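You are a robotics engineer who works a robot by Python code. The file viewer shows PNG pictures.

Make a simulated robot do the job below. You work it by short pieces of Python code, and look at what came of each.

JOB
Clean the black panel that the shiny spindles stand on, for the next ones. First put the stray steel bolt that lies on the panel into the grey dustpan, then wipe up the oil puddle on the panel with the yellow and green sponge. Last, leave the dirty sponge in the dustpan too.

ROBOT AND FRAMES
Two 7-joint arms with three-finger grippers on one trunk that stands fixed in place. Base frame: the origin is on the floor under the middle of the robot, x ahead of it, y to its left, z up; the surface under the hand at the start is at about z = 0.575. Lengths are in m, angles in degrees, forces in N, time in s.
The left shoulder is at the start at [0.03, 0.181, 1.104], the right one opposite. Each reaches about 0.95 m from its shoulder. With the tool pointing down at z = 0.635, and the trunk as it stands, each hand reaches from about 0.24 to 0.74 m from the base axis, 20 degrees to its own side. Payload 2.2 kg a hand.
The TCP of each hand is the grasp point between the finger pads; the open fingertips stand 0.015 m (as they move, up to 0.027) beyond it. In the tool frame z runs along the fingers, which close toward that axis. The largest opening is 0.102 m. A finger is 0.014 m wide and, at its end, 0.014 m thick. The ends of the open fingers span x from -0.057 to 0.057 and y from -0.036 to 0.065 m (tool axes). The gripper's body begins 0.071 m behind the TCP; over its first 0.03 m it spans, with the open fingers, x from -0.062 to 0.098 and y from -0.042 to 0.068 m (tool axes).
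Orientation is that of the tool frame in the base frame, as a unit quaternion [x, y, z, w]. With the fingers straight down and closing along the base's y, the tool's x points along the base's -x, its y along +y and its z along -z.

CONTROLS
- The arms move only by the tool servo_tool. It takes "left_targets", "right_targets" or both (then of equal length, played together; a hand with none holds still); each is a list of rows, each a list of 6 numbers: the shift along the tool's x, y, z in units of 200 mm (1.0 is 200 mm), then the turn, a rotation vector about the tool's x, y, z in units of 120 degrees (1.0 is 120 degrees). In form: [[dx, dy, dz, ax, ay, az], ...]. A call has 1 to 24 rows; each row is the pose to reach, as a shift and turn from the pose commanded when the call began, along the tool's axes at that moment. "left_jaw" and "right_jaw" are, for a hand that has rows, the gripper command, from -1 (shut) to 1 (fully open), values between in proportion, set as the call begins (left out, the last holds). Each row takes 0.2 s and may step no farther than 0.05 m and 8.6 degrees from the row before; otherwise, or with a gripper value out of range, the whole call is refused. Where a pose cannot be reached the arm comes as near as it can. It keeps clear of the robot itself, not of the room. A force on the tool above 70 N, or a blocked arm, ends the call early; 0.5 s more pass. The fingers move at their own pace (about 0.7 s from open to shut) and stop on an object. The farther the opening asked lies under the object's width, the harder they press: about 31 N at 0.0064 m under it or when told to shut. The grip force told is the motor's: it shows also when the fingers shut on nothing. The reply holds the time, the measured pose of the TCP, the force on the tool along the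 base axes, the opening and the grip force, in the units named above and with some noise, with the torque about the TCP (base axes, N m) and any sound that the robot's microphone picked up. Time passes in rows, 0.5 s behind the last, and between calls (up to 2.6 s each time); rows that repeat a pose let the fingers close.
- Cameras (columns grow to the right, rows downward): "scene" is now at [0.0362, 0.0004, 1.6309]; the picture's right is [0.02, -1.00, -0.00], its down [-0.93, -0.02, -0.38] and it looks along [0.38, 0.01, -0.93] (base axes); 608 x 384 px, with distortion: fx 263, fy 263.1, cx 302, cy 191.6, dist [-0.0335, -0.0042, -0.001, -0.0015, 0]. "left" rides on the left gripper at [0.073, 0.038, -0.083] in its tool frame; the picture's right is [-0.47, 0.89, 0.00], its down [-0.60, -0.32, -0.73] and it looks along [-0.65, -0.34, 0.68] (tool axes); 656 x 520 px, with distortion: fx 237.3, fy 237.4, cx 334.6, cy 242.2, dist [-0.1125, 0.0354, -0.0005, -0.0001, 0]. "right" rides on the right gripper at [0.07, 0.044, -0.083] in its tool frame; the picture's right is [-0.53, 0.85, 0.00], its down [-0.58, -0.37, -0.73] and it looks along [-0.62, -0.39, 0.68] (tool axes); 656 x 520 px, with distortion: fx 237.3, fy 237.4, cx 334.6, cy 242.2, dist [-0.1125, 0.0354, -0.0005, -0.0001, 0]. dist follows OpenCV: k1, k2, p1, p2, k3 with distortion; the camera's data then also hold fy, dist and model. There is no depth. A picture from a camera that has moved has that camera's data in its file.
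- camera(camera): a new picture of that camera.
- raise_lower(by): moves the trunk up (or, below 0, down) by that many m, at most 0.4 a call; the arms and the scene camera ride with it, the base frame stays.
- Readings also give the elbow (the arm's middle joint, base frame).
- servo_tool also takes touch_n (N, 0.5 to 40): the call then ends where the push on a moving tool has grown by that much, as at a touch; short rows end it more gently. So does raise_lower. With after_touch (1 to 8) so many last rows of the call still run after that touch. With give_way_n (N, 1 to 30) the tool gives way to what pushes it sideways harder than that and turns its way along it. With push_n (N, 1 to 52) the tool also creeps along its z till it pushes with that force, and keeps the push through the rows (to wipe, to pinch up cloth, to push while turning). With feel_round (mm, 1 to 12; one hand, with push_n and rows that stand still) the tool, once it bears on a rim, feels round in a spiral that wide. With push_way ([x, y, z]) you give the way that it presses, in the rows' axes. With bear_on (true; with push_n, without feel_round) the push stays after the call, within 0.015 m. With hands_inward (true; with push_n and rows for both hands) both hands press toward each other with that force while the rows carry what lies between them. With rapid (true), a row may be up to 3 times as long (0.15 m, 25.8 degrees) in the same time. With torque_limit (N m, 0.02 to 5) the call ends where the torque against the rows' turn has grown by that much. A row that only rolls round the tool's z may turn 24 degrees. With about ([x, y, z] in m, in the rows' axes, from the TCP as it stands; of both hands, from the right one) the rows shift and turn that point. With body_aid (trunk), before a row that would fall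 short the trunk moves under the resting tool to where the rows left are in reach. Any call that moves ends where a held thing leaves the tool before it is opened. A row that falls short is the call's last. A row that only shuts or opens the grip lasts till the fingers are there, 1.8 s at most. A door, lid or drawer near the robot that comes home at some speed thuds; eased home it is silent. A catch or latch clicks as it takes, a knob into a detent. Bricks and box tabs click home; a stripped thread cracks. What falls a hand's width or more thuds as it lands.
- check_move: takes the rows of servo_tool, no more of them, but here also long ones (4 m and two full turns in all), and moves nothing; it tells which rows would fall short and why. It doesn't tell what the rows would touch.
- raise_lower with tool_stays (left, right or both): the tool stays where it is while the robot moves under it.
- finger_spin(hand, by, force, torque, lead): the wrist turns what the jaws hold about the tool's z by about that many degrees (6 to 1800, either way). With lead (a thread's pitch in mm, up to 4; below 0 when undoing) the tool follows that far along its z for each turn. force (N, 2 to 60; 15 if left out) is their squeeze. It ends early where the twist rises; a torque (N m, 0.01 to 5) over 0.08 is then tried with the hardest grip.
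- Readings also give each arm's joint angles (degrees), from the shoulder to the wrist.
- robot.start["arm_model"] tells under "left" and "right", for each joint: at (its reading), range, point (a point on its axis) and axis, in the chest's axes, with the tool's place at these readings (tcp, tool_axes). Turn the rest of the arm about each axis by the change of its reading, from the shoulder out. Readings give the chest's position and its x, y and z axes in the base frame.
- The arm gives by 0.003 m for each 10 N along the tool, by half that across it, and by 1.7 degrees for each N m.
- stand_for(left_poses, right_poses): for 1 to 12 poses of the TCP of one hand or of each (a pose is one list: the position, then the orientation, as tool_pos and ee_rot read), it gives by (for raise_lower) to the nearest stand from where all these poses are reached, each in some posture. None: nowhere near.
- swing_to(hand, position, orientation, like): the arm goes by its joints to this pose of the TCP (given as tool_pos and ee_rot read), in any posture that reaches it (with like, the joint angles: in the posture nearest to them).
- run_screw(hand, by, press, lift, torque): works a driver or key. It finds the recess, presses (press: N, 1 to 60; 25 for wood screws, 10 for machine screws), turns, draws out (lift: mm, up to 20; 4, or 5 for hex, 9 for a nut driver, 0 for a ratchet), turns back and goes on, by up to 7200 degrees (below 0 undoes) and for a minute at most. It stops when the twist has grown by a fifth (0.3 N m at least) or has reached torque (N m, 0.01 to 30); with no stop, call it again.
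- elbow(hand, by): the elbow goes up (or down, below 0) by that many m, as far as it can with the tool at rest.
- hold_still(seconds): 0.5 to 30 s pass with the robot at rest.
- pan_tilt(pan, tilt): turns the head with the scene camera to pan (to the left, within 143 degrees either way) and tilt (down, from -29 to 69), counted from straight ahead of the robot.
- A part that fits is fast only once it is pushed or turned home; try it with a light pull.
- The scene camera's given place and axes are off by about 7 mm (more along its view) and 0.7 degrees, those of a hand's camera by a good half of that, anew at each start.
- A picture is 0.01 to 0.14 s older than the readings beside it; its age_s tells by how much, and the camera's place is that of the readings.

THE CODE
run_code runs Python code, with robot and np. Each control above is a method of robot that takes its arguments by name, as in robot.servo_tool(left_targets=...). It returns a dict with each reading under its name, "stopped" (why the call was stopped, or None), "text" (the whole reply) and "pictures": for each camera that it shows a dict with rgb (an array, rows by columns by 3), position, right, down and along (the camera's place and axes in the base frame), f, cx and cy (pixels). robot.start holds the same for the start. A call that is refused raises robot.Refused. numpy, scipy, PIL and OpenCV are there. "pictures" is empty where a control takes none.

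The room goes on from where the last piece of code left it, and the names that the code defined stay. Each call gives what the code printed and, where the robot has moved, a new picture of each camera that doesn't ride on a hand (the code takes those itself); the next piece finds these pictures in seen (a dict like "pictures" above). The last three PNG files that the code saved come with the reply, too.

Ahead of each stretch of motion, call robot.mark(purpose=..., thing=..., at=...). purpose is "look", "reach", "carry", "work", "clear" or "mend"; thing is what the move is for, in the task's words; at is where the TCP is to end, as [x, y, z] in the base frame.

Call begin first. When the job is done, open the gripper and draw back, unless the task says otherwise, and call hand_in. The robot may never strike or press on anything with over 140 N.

Request:
begin()

```text
The code runs in /workdir/runs/start0.
clock: 0.0
left_tool_pos: [0.6497, 0.1443, 1.0471]
left_ee_rot: [0.0, 1.0, 0.001, 0.0]
left_ft_force: [-0.4, 0.2, -0.1]
left_moment: [-0.02, 0.01, -0.05]
left_grip_width: 0.1002
left_grip_force: 0.1
left_joint angles: [-8.7, 45.2, -3.0, 69.5, -20.8, 72.4, 15.7]
left_elbow: [0.3121, 0.2256, 1.3492]
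right_tool_pos: [0.5321, -0.3053, 0.9866]
right_ee_rot: [0.0, 1.0, 0.001, -0.001]
right_ft_force: [-0.2, -0.1, -0.3]
right_moment: [-0.03, 0.05, 0.04]
right_grip_width: 0.0995
right_grip_force: 0.1
right_joint angles: [8.8, 19.4, 13.9, 90.8, -24.4, 55.1, 5.1]
right_elbow: [0.2237, -0.3166, 1.3863]
trunk travel left (down, up): [-0.188, 0.352]
chest position: [0.0038, -0.0011, 1.1024]
chest axes: [[1.0, -0.0002, -0.0036], [0.0002, 1.0, 0.0006], [0.0036, -0.0006, 1.0]]
head pan, tilt: [1.3, 67.7]
at 0 s; pictures: scene
```

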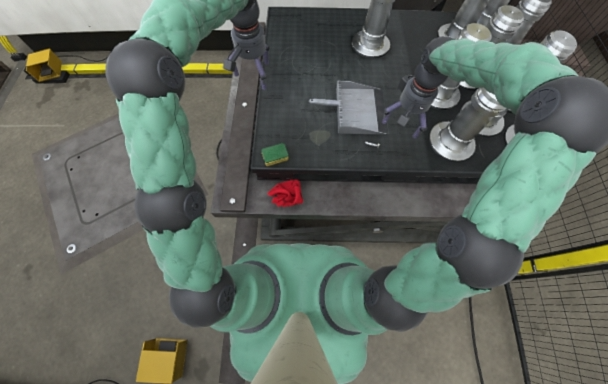

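```python
from PIL import Image
import cv2
print(robot.start.keys())
print(robot.start['arm_model'])
P={}
for c in ['scene','left','right']:
    r=robot.camera(camera=c)
    p=r['pictures'][c]; P[c]=p
    print(c,{k:v for k,v in p.items() if k!='rgb'})
def save(p,name,box=None,s=1):
    im=Image.fromarray(np.asarray(p['rgb']).astype(np.uint8))
    if box: im=im.crop(box)
    if s!=1: im=im.resize((int(im.width*s),int(im.height*s)),Image.BICUBIC)
    im.save(name)
save(P['scene'],'s.png',(230,40,480,230),5)
save(P['left'],'l.png',s=2)
save(P['right'],'r.png',s=2)
```

```text
dict_keys(['stopped', 'text', 'clock', 'left_tool_pos', 'left_ee_rot', 'left_ft_force', 'left_moment', 'left_grip_width', 'left_grip_force', 'left_joint angles', 'left_elbow', 'right_tool_pos', 'right_ee_rot', 'right_ft_force', 'right_moment', 'right_grip_width', 'right_grip_force', 'right_joint angles', 'right_elbow', 'trunk travel left (down, up)', 'chest position', 'chest axes', 'head pan, tilt', 'pictures', 'arm_model'])
{'left': {'at': [-8.69, 45.24, -3.01, 69.51, -20.85, 72.42, 15.74], 'range': [[-129.0, 129.0], [-84.0, 118.0], [-26.0, 95.0], [2.0, 147.0], [-164.0, 164.0], [-115.0, 115.0], [-172.0, 172.0]], 'point': [[0.0266, 0.1244, -0.156], [0.026, 0.1819, 0.0013], [0.1569, 0.2083, 0.1325], [0.3087, 0.2253, 0.2473], [0.4242, 0.2068, 0.2484], [0.6402, 0.1459, 0.1788], [0.6406, 0.1459, 0.1088]], 'axis': [[-0.0034, 0.3434, 0.9392], [0.1523, 0.9284, -0.3389], [0.1523, 0.9284, -0.3389], [0.1523, 0.9284, -0.3389], [-0.9193, 0.259, 0.2963], [0.2715, 0.9624, 0.0011], [-0.0062, 0.0006, 1.0]], 'slides': [False, False, False, False, False, False, False], 'tcp': [0.6416, 0.1458, -0.0497], 'tool_axes': [[-1.0, 0.0002, -0.0062], [0.0002, 1.0, -0.0006], [0.0062, -0.0006, -1.0]]}, 'right': {'at': [8.8, 19.4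, 13.88, 90.79, -24.35, 55.12, 5.11], 'range': [[-129.0, 129.0], [-84.0, 118.0], [-26.0, 95.0], [2.0, 147.0], [-164.0, 164.0], [-115.0, 115.0], [-172.0, 172.0]], 'point': [[0.0266, -0.1233, -0.1558], [0.026, -0.1806, 0.0015], [0.0869, -0.25, 0.1644], [0.2193, -0.3158, 0.2853], [0.331, -0.3216, 0.2512], [0.5239, -0.3045, 0.118], [0.5243, -0.3045, 0.048]], 'axis': [[0.0034, 0.3424, -0.9396], [0.1517, 0.9285, 0.3389], [0.1517, 0.9285, 0.3389], [0.1517, 0.9285, 0.3389], [0.8207, 0.0728, -0.5667], [-0.0889, 0.996, -0.0009], [0.0062, -0.0004, -1.0]], 'slides': [False, False, False, False, False, False, False], 'tcp': [0.5253, -0.3046, -0.1105], 'tool_axes': [[-1.0, 0.0002, -0.0062], [0.0002, 1.0, -0.0004], [0.0062, -0.0004, -1.0]]}}
scene {'position': array([3.6200e-02, 4.0000e-04, 1.6309e+00]), 'right': array([ 2.190e-02, -9.998e-01, -7.000e-04]), 'down': array([-0.9265, -0.0201, -0.3758]), 'along': array([ 0.3757,  0.0088, -0.9267]), 'f': 263.0, 'cx': 302.0, 'cy': 191.6, 'fy': 263.1, 'dist': array([-0.0335, -0.0042, -0.001 , -0.0015,  0.    ]), 'model': 'radial', 'age_s': 0.048}
left {'position': array([0.5761, 0.1817, 1.1306]), 'right': array([ 4.651e-01,  8.853e-01, -2.000e-04]), 'down': array([ 0.6051, -0.3178,  0.73  ]), 'along': array([ 0.6461, -0.3396, -0.6836]), 'f': 237.3, 'cx': 334.6, 'cy': 242.2, 'fy': 237.4, 'dist': array([-1.125e-01,  3.540e-02, -5.000e-04, -1.000e-04,  0.000e+00]), 'model': 'radial', 'age_s': 0.033}
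right {'position': array([ 0.4631, -0.2606,  1.0691]), 'right': array([ 5.350e-01,  8.449e-01, -7.000e-04]), 'down': array([ 0.5772, -0.3649,  0.7305]), 'along': array([ 0.6169, -0.3912, -0.6829]), 'f': 237.3, 'cx': 334.6, 'cy': 242.2, 'fy': 237.4, 'dist': array([-1.125e-01,  3.540e-02, -5.000e-04, -1.000e-04,  0.000e+00]), 'model': 'radial', 'age_s': 0.039}
at 0 s; pictures: s.png, l.png, r.png
```

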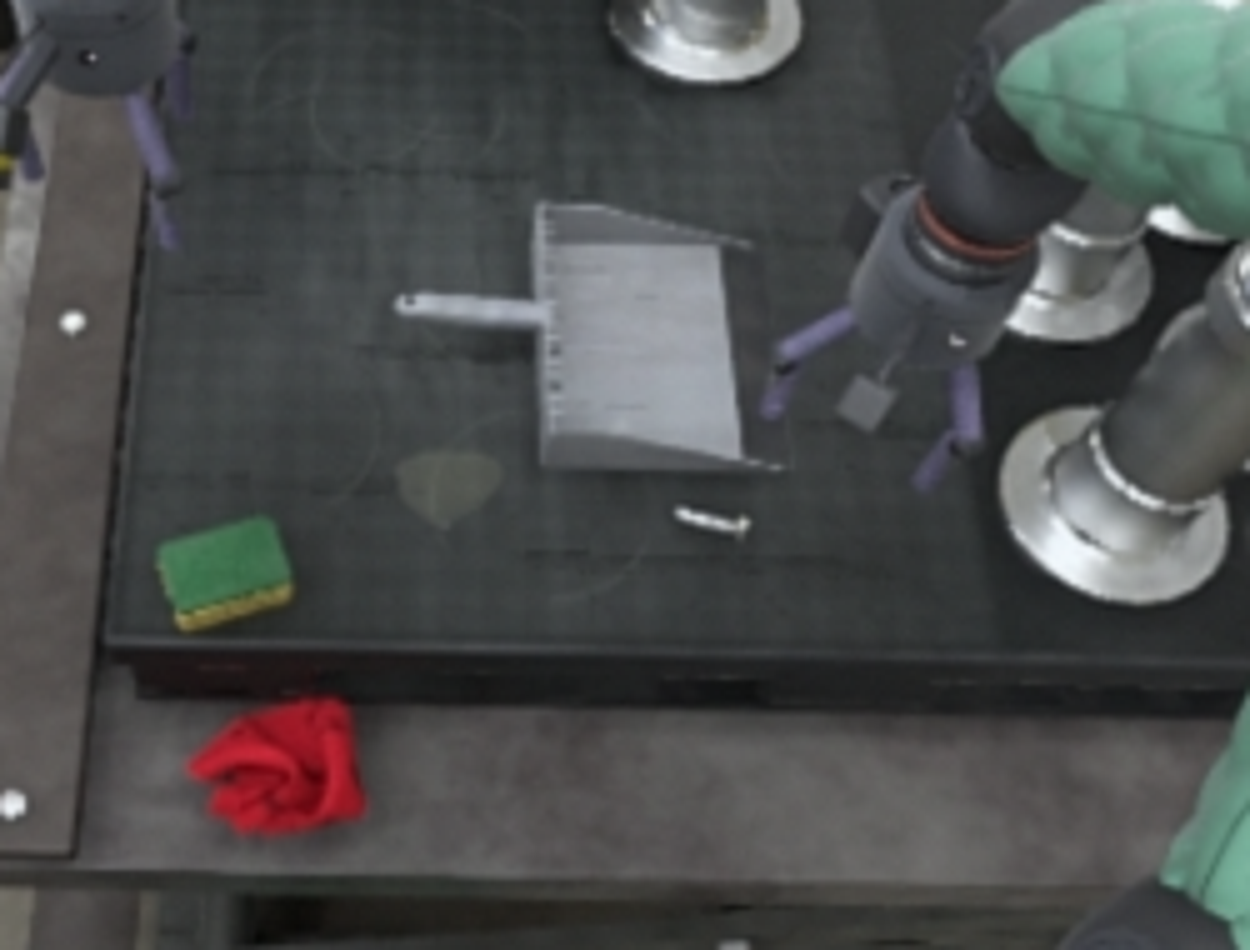

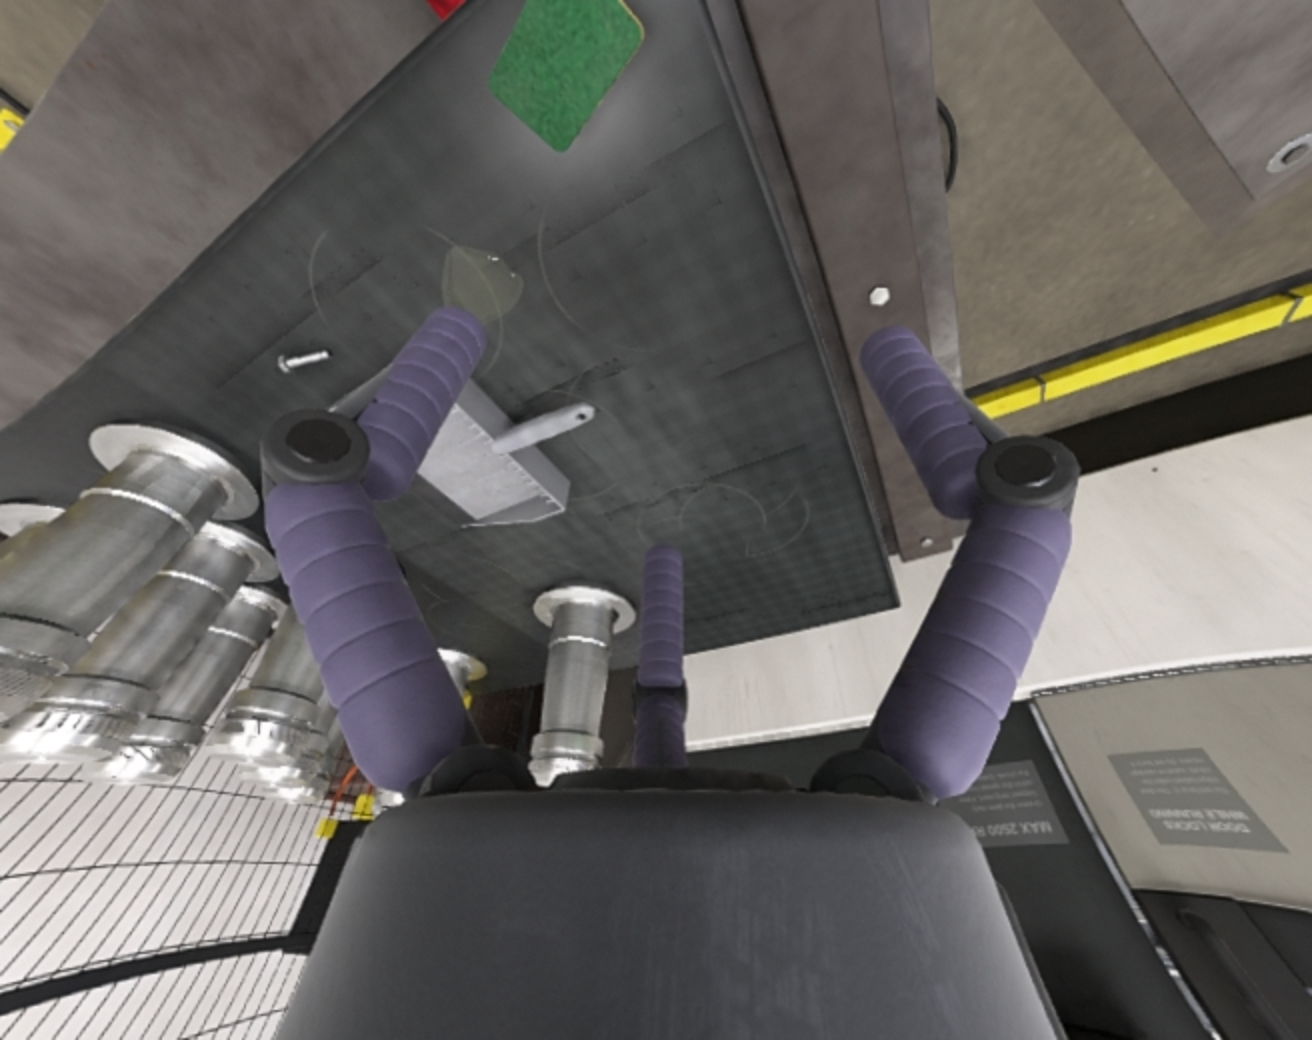

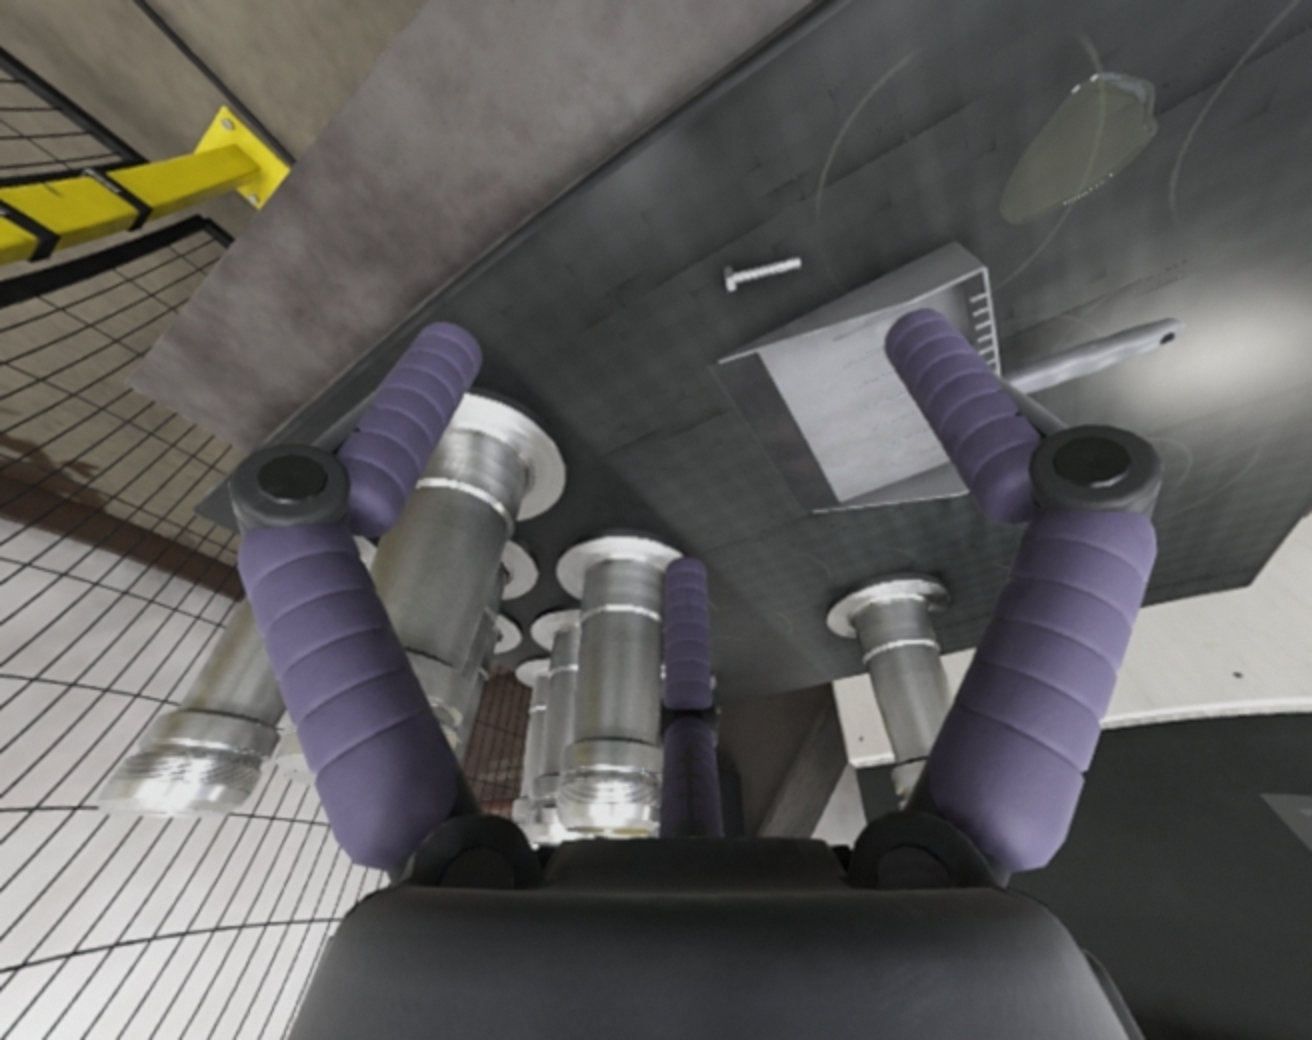

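```python
from PIL import ImageDraw
def grid(p,name,box,s,step=10):
    im=Image.fromarray(np.asarray(p['rgb']).astype(np.uint8)).crop(box)
    im=im.resize((im.width*s,im.height*s),Image.BICUBIC)
    d=ImageDraw.Draw(im)
    for u in range((box[0]//step+1)*step,box[2],step):
        X=(u-box[0]+.5)*s; d.line([(X,0),(X,8)],fill=(255,255,0)); d.text((X+2,8),str(u),fill=(255,255,0))
    for v in range((box[1]//step+1)*step,box[3],step):
        Y=(v-box[1]+.5)*s; d.line([(0,Y),(8,Y)],fill=(255,255,0)); d.text((10,Y-5),str(v),fill=(255,255,0))
    im.save(name)
def ray(p,u,v):
    K=np.array([[p['f'],0,p['cx']],[0,p.get('fy',p['f']),p['cy']],[0,0,1]])
    n=cv2.undistortPointsIter(np.array([[[u,v]]],float),K,np.array(p['dist']),None,None,(3,100,1e-9))[0,0]
    d=n[0]*np.array(p['right'])+n[1]*np.array(p['down'])+np.array(p['along'])
    return np.array(p['position']),d/np.linalg.norm(d)
def onz(p,u,v,z):
    o,d=ray(p,u,v); return o+d*(z-o[2])/d[2]
def tri(obs):
    A=np.zeros((3,3));b=np.zeros(3);R=[ray(*o) for o in obs]
    for o,d in R:
        M=np.eye(3)-np.outer(d,d);A+=M;b+=M@o
    x=np.linalg.solve(A,b)
    return x.round(4),[round(float(np.linalg.norm(np.cross(x-o,d))),4) for o,d in R]
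def proj(p,X):
    X=np.atleast_2d(X)-np.array(p['position'])
    c=np.stack([X@np.array(p['right']),X@np.array(p['down']),X@np.array(p['along'])],1)
    K=np.array([[p['f'],0,p['cx']],[0,p.get('fy',p['f']),p['cy']],[0,0,1]])
    return cv2.projectPoints(c,np.zeros(3),np.zeros(3),K,np.array(p['dist']))[0][:,0]
grid(P['scene'],'s.png',(250,70,400,180),8)
grid(P['left'],'l.png',(130,0,340,280),5)
grid(P['right'],'r.png',(340,20,610,270),5)
```

```text
at 0 s; pictures: s.png, l.png, r.png
```

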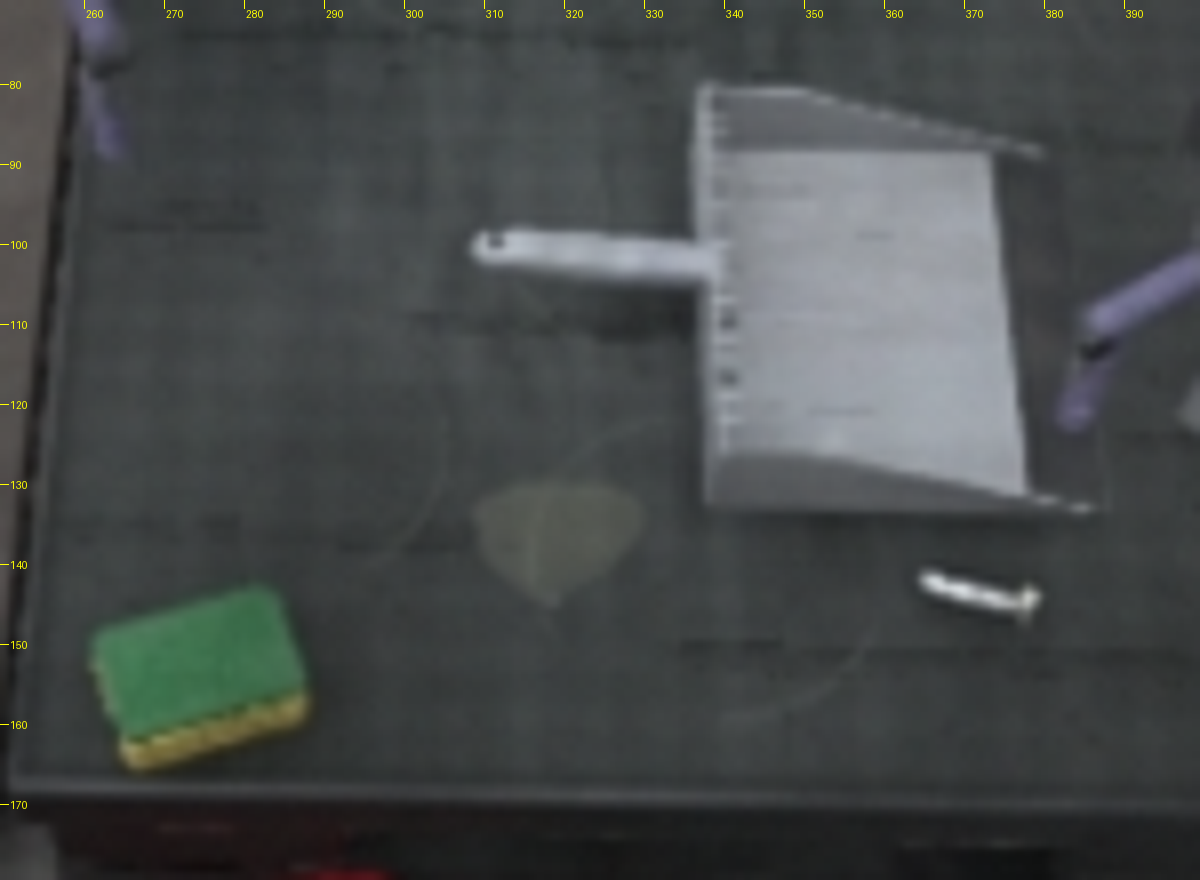

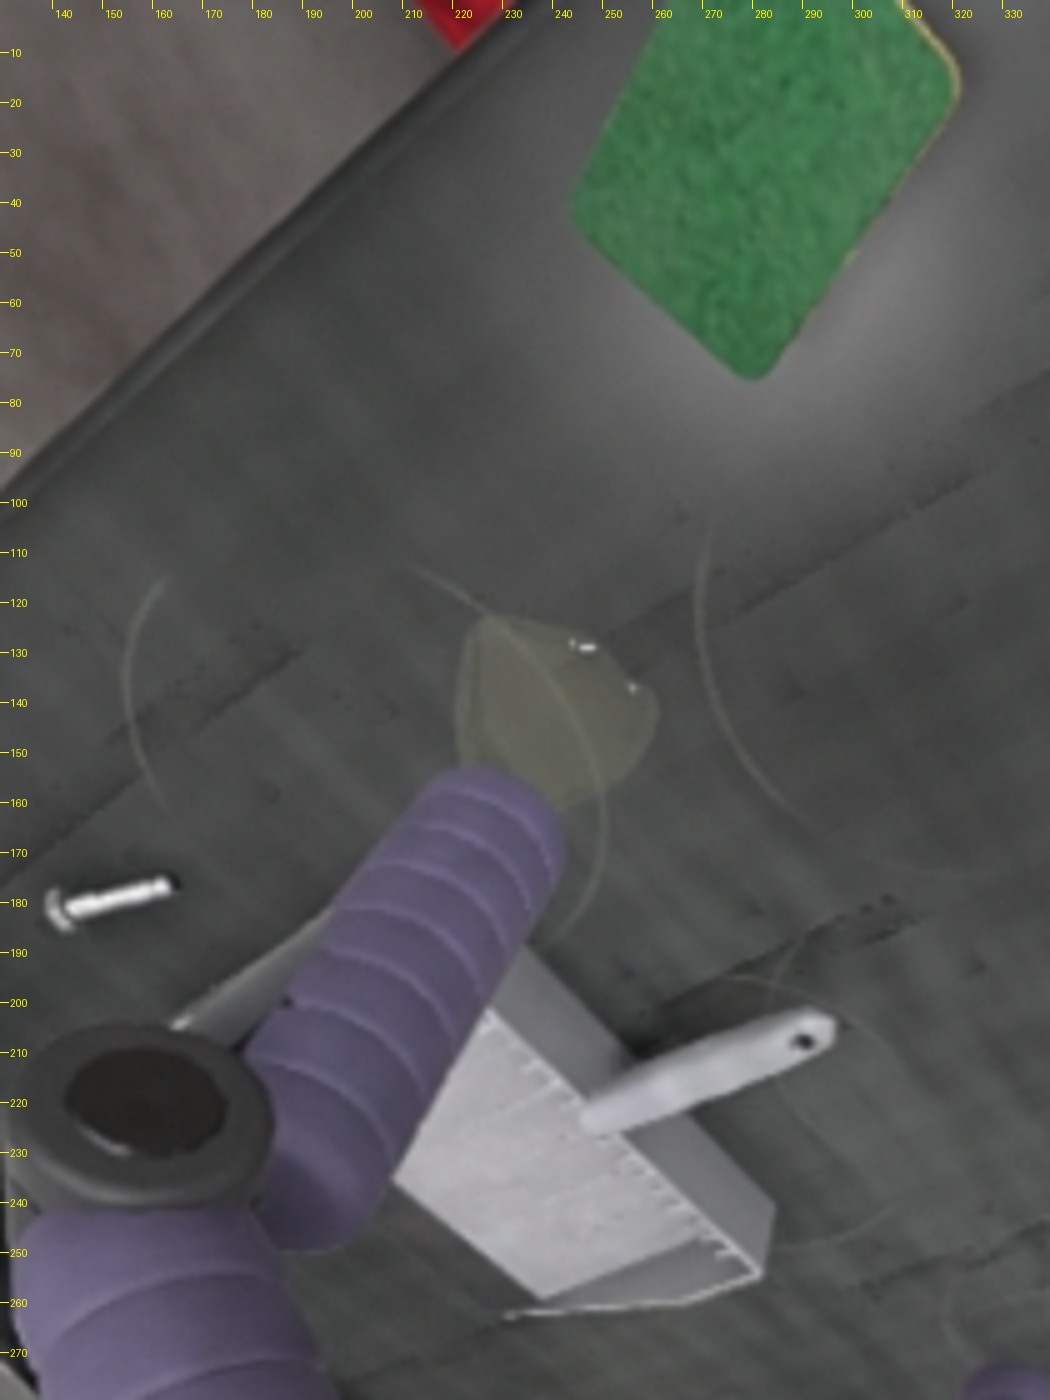

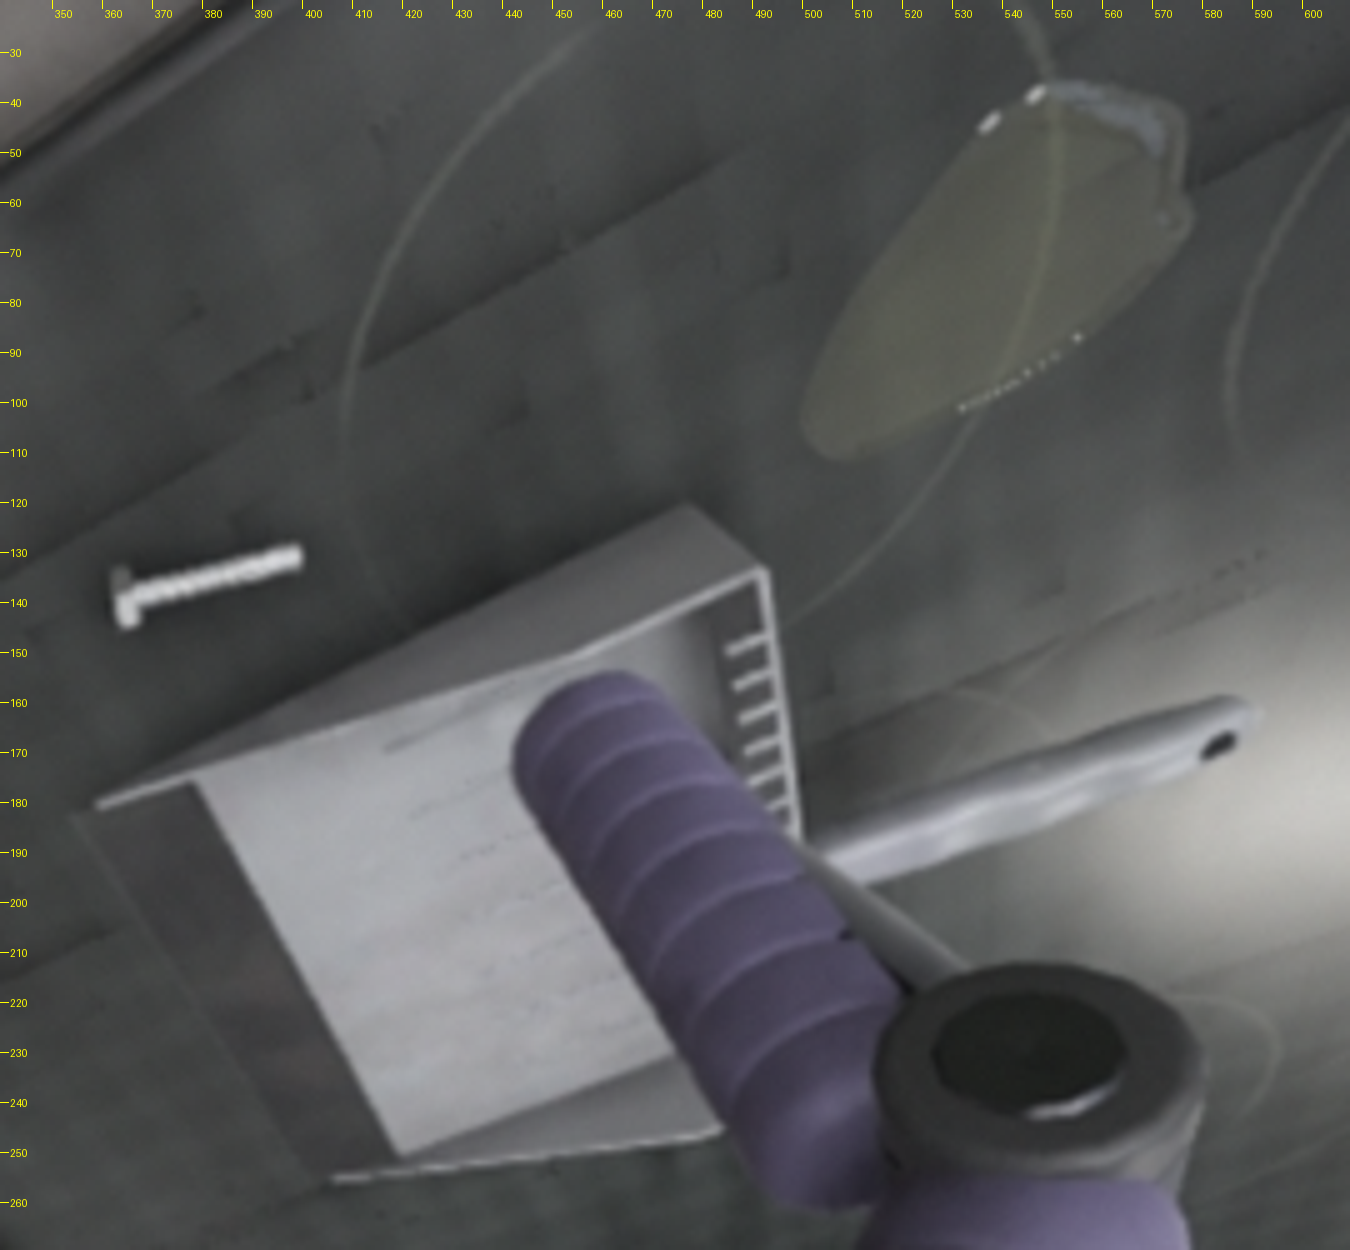

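```python
S,L,Rr=P['scene'],P['left'],P['right']
fs=lambda x,y:(S,250+x/8-.5,70+y/8-.5)
fl=lambda x,y:(L,130+x/5-.5,0+y/5-.5)
fr=lambda x,y:(Rr,340+x/5-.5,20+y/5-.5)
pts={
'bolt tip':[fs(920,578),fl(175,884),fr(302,555)],
'bolt head':[fs(1029,601),fl(58,910),fr(124,600)],
'hole':[fs(496,242),fl(804,1042),fr(1219,745)],
'pan far floor':[fs(991,152),fl(542,1298),fr(401,1155)],
'pan far tip':[fs(1045,153),fl(503,1317),fr(332,1180)],
'pan near floor':[fs(1027,492),fr(195,782)],
'pan near back bottom':[fs(706,503),fr(688,503)],
'pan near back top':[fs(718,456),fr(763,572)],
'pan far back top':[fs(705,88),fl(762,1274)],
'scratch x puddle far':[fs(551,485),fl(600,788),fr(980,402)],
'scratch x puddle near':[fs(536,597),fl(495,616),fr(1050,85)],
'sponge c1':[fs(272,584),fl(757,384)],
'sponge c2':[fs(308,690),fl(566,212)],
'sponge c3':[fs(90,635),fl(957,85)],
}
for k,o in pts.items():
    print(k,tri(o), tri(o[1:]) if len(o)==3 else '')
def top(p,z,x0,x1,y0,y1,res=0.0005):
    xs=np.arange(x1,x0,-res); ys=np.arange(y1,y0,-res)
    X,Y=np.meshgrid(xs,ys,indexing='ij')
    W=np.stack([X.ravel(),Y.ravel(),np.full(X.size,z)],1)
    uv=proj(p,W).reshape(len(xs),len(ys),2).astype(np.float32)
    im=cv2.remap(np.asarray(p['rgb']).astype(np.uint8),uv[...,0],uv[...,1],cv2.INTER_CUBIC)
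    im=Image.fromarray(im); d=ImageDraw.Draw(im)
    st=0.05 if res>=0.0004 else 0.02
    for x in np.arange(np.ceil(x0/st)*st,x1,st):
        Yp=(x1-x)/res; d.line([(0,Yp),(10,Yp)],fill=(255,255,0)); d.text((12,Yp-5),'%.2f'%x,fill=(255,255,0))
        for y in np.arange(np.ceil(y0/st)*st,y1,st):
            Xp=(y1-y)/res; d.ellipse([Xp-1,Yp-1,Xp+1,Yp+1],fill=(255,255,0))
    for y in np.arange(np.ceil(y0/st)*st,y1,st):
        Xp=(y1-y)/res; d.line([(Xp,0),(Xp,10)],fill=(255,255,0)); d.text((Xp-10,12),'%.2f'%y,fill=(255,255,0))
    return im
for c,n in zip([S,L,Rr],'slr'):
    top(c,0.575,0.45,1.05,-0.75,0.3,0.0008).save(n+'.png')
```

```text
bolt tip (array([ 0.6314, -0.2469,  0.7122]), [0.0055, 0.0024, 0.0047]) (array([ 0.6309, -0.2511,  0.7091]), [0.0016, 0.0016])
bolt head (array([ 0.6128, -0.2981,  0.7202]), [0.0052, 0.0032, 0.0047]) (array([ 0.6121, -0.3027,  0.7156]), [0.0021, 0.0021])
hole (array([ 0.7969, -0.0282,  0.7665]), [0.0063, 0.0042, 0.0045]) (array([ 0.7962, -0.0321,  0.7662]), [0.0026, 0.0026])
pan far floor (array([ 0.9135, -0.3079,  0.7114]), [0.0067, 0.0055, 0.0054]) (array([ 0.9136, -0.3121,  0.7083]), [0.004, 0.004])
pan far tip (array([ 0.914 , -0.3403,  0.7118]), [0.0079, 0.0043, 0.0066]) (array([ 0.9155, -0.3466,  0.7077]), [0.0032, 0.0032])
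pan near floor (array([ 0.7182, -0.3185,  0.6652]), [0.0033, 0.0033]) 
pan near back bottom (array([ 0.691 , -0.1374,  0.6892]), [0.0021, 0.0021]) 
pan near back top (array([ 0.691 , -0.1374,  0.736 ]), [0.0012, 0.0012]) 
pan far back top (array([ 0.9041, -0.1336,  0.7649]), [0.0027, 0.0027]) 
scratch x puddle far (array([ 0.6905, -0.0598,  0.7064]), [0.0063, 0.0036, 0.0044]) (array([ 0.6901, -0.0638,  0.7064]), [0.002, 0.002])
scratch x puddle near (array([ 0.6208, -0.0493,  0.7068]), [0.0038, 0.0023, 0.0026]) (array([ 0.6203, -0.0518,  0.7064]), [0.0011, 0.0011])
sponge c1 (array([0.6026, 0.0842, 0.7467]), [0.0022, 0.0022]) 
sponge c2 (array([0.5456, 0.0637, 0.7435]), [0.0029, 0.0029]) 
sponge c3 (array([0.5724, 0.1684, 0.7466]), [0.005, 0.005])
at 0 s; pictures: s.png, l.png, r.png
```

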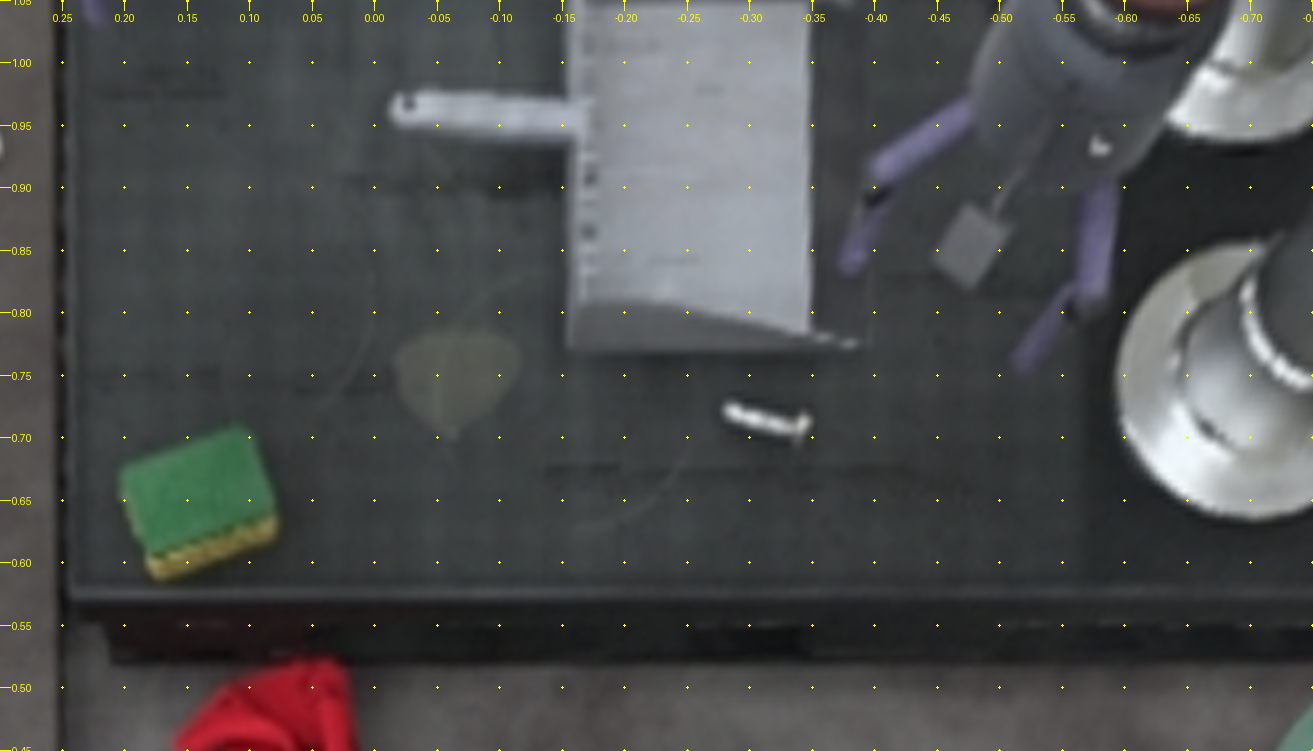

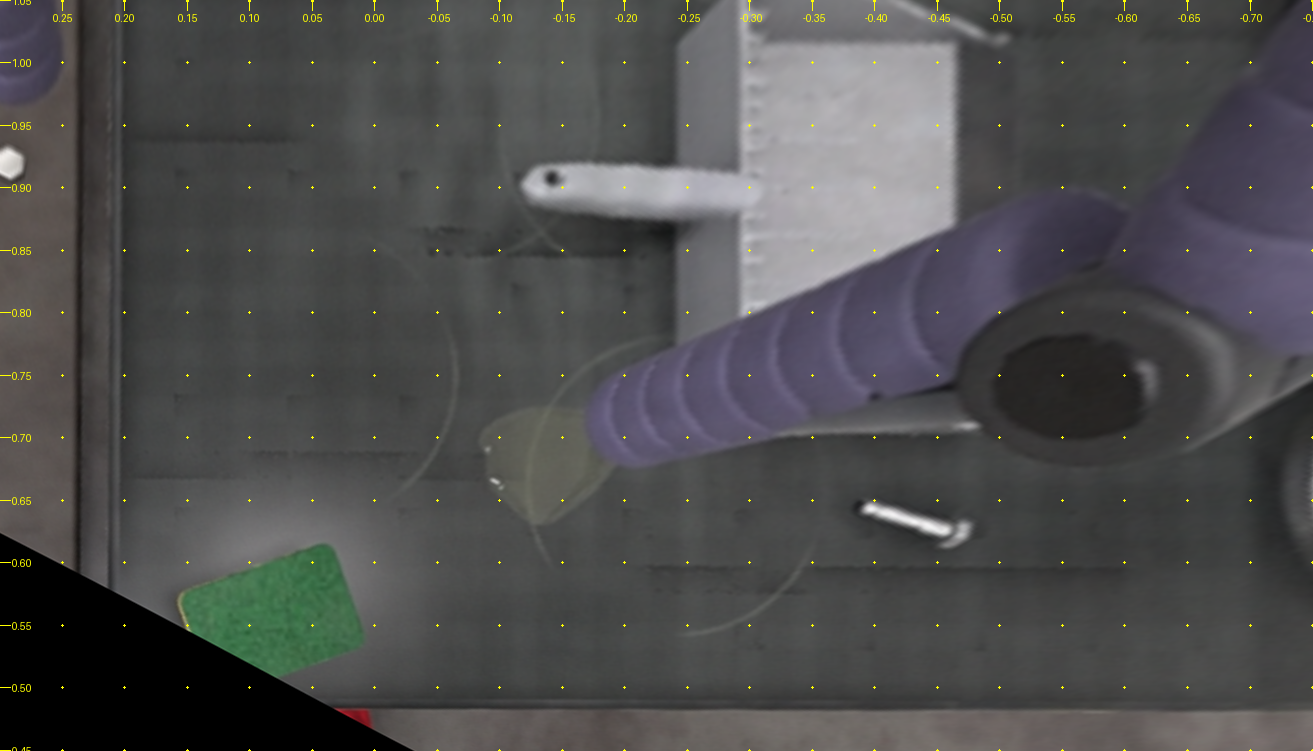

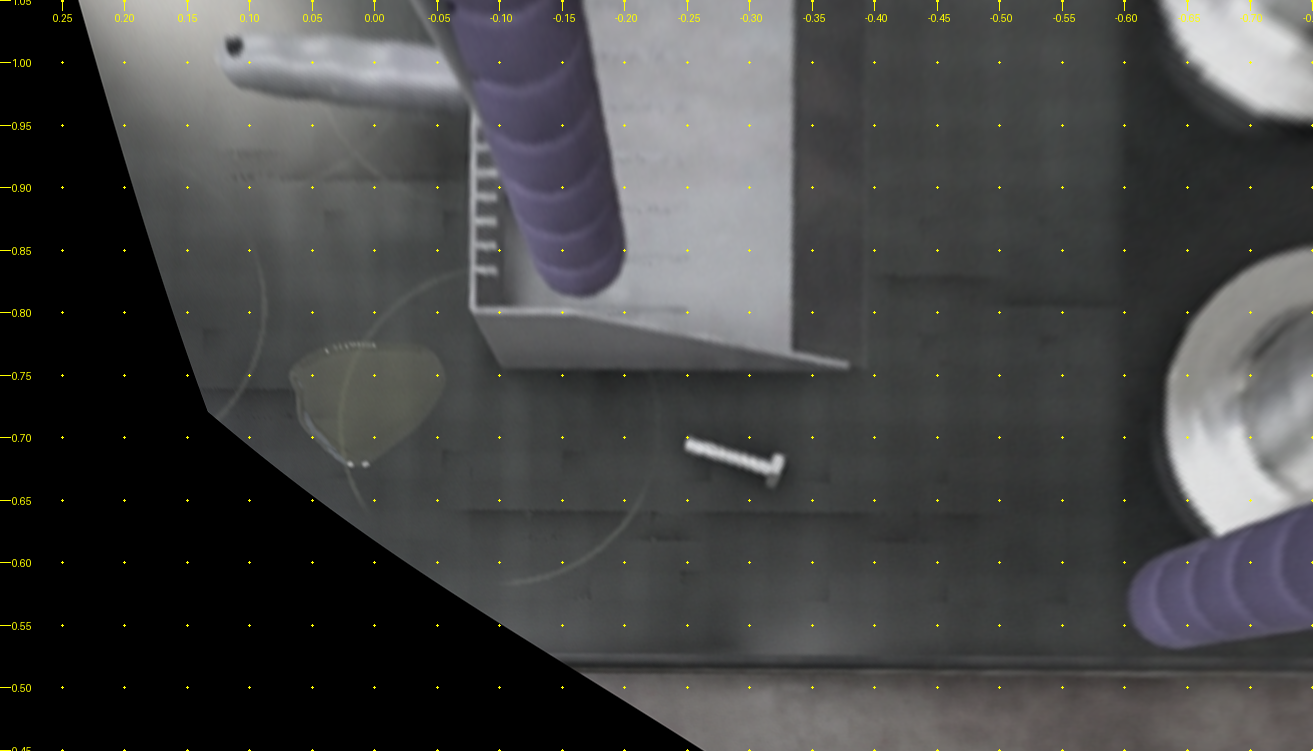

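```python
for c,n in zip([S,L,Rr],'slr'):
    top(c,0.706,0.42,1.0,-0.75,0.3,0.0008).save(n+'.png')
```

```text
at 0 s; pictures: s.png, l.png, r.png
```

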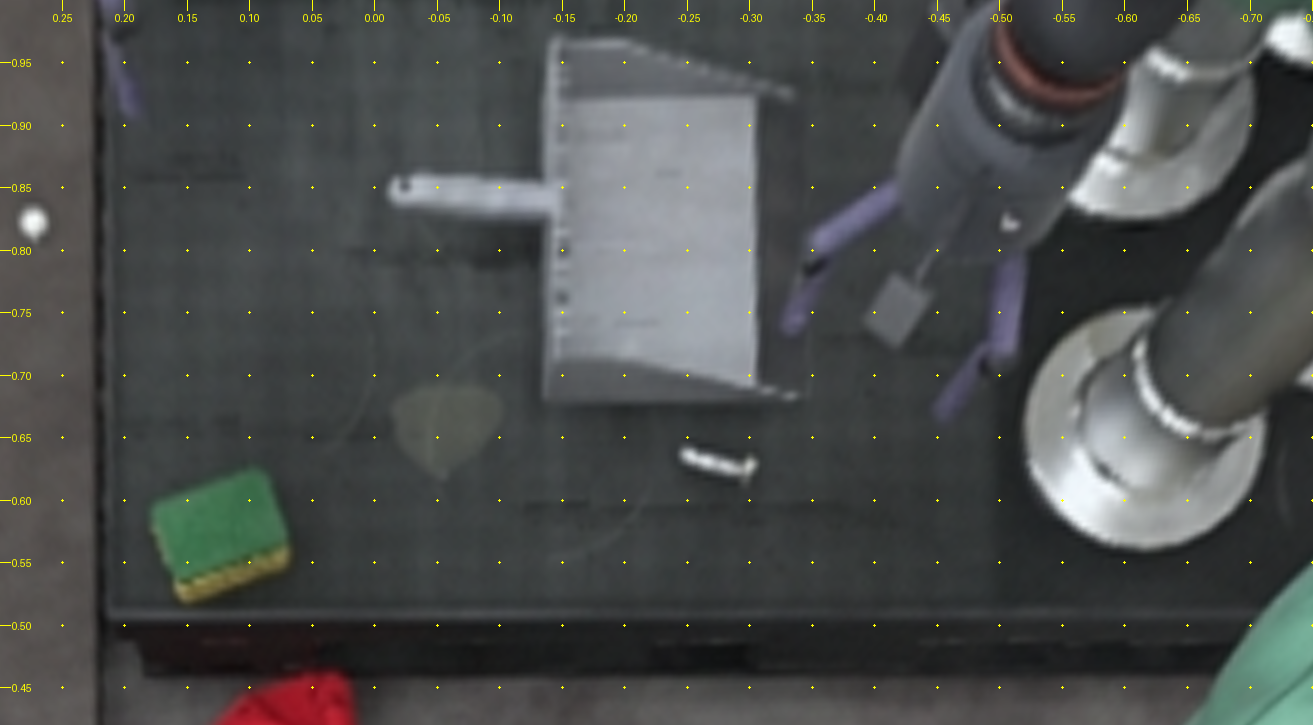

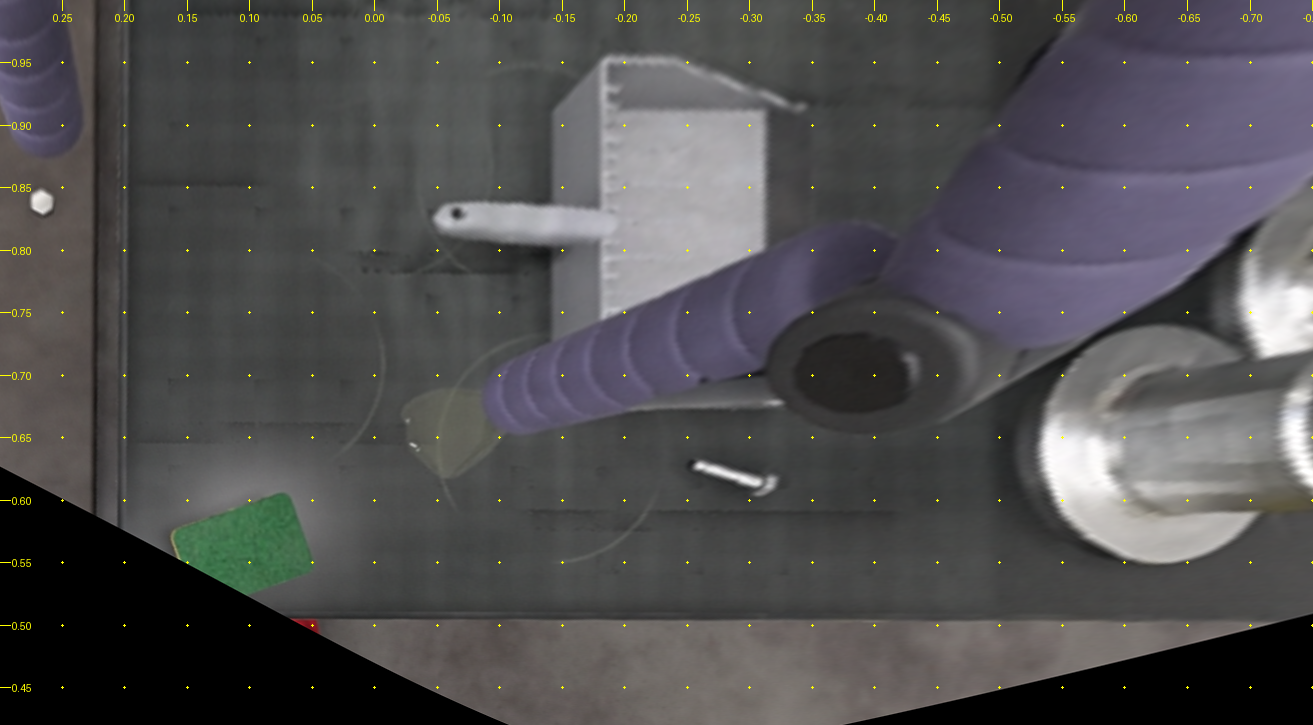

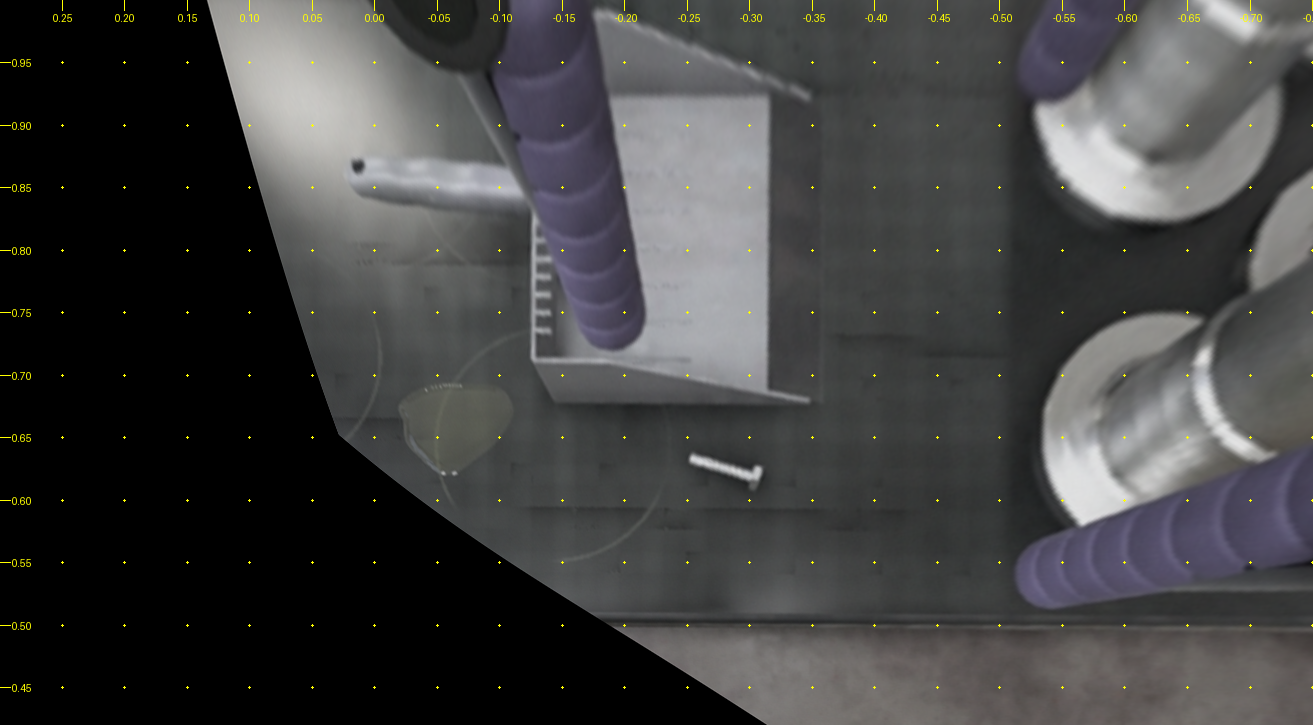

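```python
from scipy.spatial.transform import Rotation as Ro, Slerp
st=robot.start
def toolR(r,h='right'): return Ro.from_quat(r[h+'_ee_rot'])
def plane_view(p,o,eu,ev,u0,u1,v0,v1,res=0.0002,st=0.01):
    us=np.arange(u0,u1,res); vs=np.arange(v0,v1,res)
    U,V=np.meshgrid(us,vs)
    W=o+U.reshape(-1,1)*eu+V.reshape(-1,1)*ev
    uv=proj(p,W).reshape(len(vs),len(us),2).astype(np.float32)
    im=Image.fromarray(cv2.remap(np.asarray(p['rgb']).astype(np.uint8),uv[...,0],uv[...,1],cv2.INTER_CUBIC)); d=ImageDraw.Draw(im)
    for u in np.arange(np.ceil(u0/st)*st,u1,st):
        d.text(((u-u0)/res-6,2),'%d'%round(u*1000),fill=(255,255,0))
        for v in np.arange(np.ceil(v0/st)*st,v1,st):
            X,Y=(u-u0)/res,(v-v0)/res; d.ellipse([X-1,Y-1,X+1,Y+1],fill=(255,255,0))
    for v in np.arange(np.ceil(v0/st)*st,v1,st): d.text((2,(v-v0)/res-5),'%d'%round(v*1000),fill=(255,255,0))
    return im
M=toolR(st).as_matrix()
plane_view(Rr,np.array(st['right_tool_pos']),M[:,1],M[:,2],-0.02,0.1,-0.1,0.04,0.00015).save('r.png')
def Rdown(yaw,tilt=0,tdir=0):
    # yaw about base z from the start orientation; tilt: fingers lean toward the base direction tdir
    ax=np.array([np.sin(np.radians(tdir)),-np.cos(np.radians(tdir)),0])
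    return Ro.from_rotvec(ax*np.radians(tilt))*Ro.from_euler('z',yaw,degrees=True)*Ro.from_quat([0,1,0,0])
print(Rdown(0,10,0).as_matrix()[:,2])
def sf(p,R,h='right'):
    r=robot.stand_for(**{h+'_poses':[list(p)+list(R.as_quat())]}); return r
print(sf([0.627,-0.28,0.733],Rdown(13.5)))
for x in [0.72,0.74,0.76,0.78,0.8,0.83]:
    print(x,[(t,sf([x,-0.23,0.74],Rdown(13.5,t)).get('by')) for t in [0,5,10,15,20,25,30]])
print(sf([0.565,0.115,0.74],Rdown(13.5)))
save(S,'s.png',(380,0,608,200),5)
```

```text
[ 0.17364818  0.         -0.98480775]
{'stopped': None, 'text': 'by: -0.1', 'by': -0.1, 'pictures': {}}
0.72 [(0, None), (5, -0.1), (10, -0.1), (15, -0.1), (20, -0.1), (25, -0.1), (30, -0.1)]
0.74 [(0, None), (5, None), (10, -0.1), (15, -0.1), (20, -0.1), (25, -0.1), (30, -0.1)]
0.76 [(0, None), (5, None), (10, None), (15, -0.1), (20, -0.1), (25, -0.1), (30, -0.1)]
0.78 [(0, None), (5, None), (10, None), (15, None), (20, -0.1), (25, -0.1), (30, -0.1)]
0.8 [(0, None), (5, None), (10, None), (15, None), (20, None), (25, -0.1), (30, -0.1)]
0.83 [(0, None), (5, None), (10, None), (15, None), (20, None), (25, None), (30, None)]
{'stopped': None, 'text': 'by: 0.0', 'by': 0.0, 'pictures': {}}
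at 0 s; pictures: scene, r.png, s.png
```

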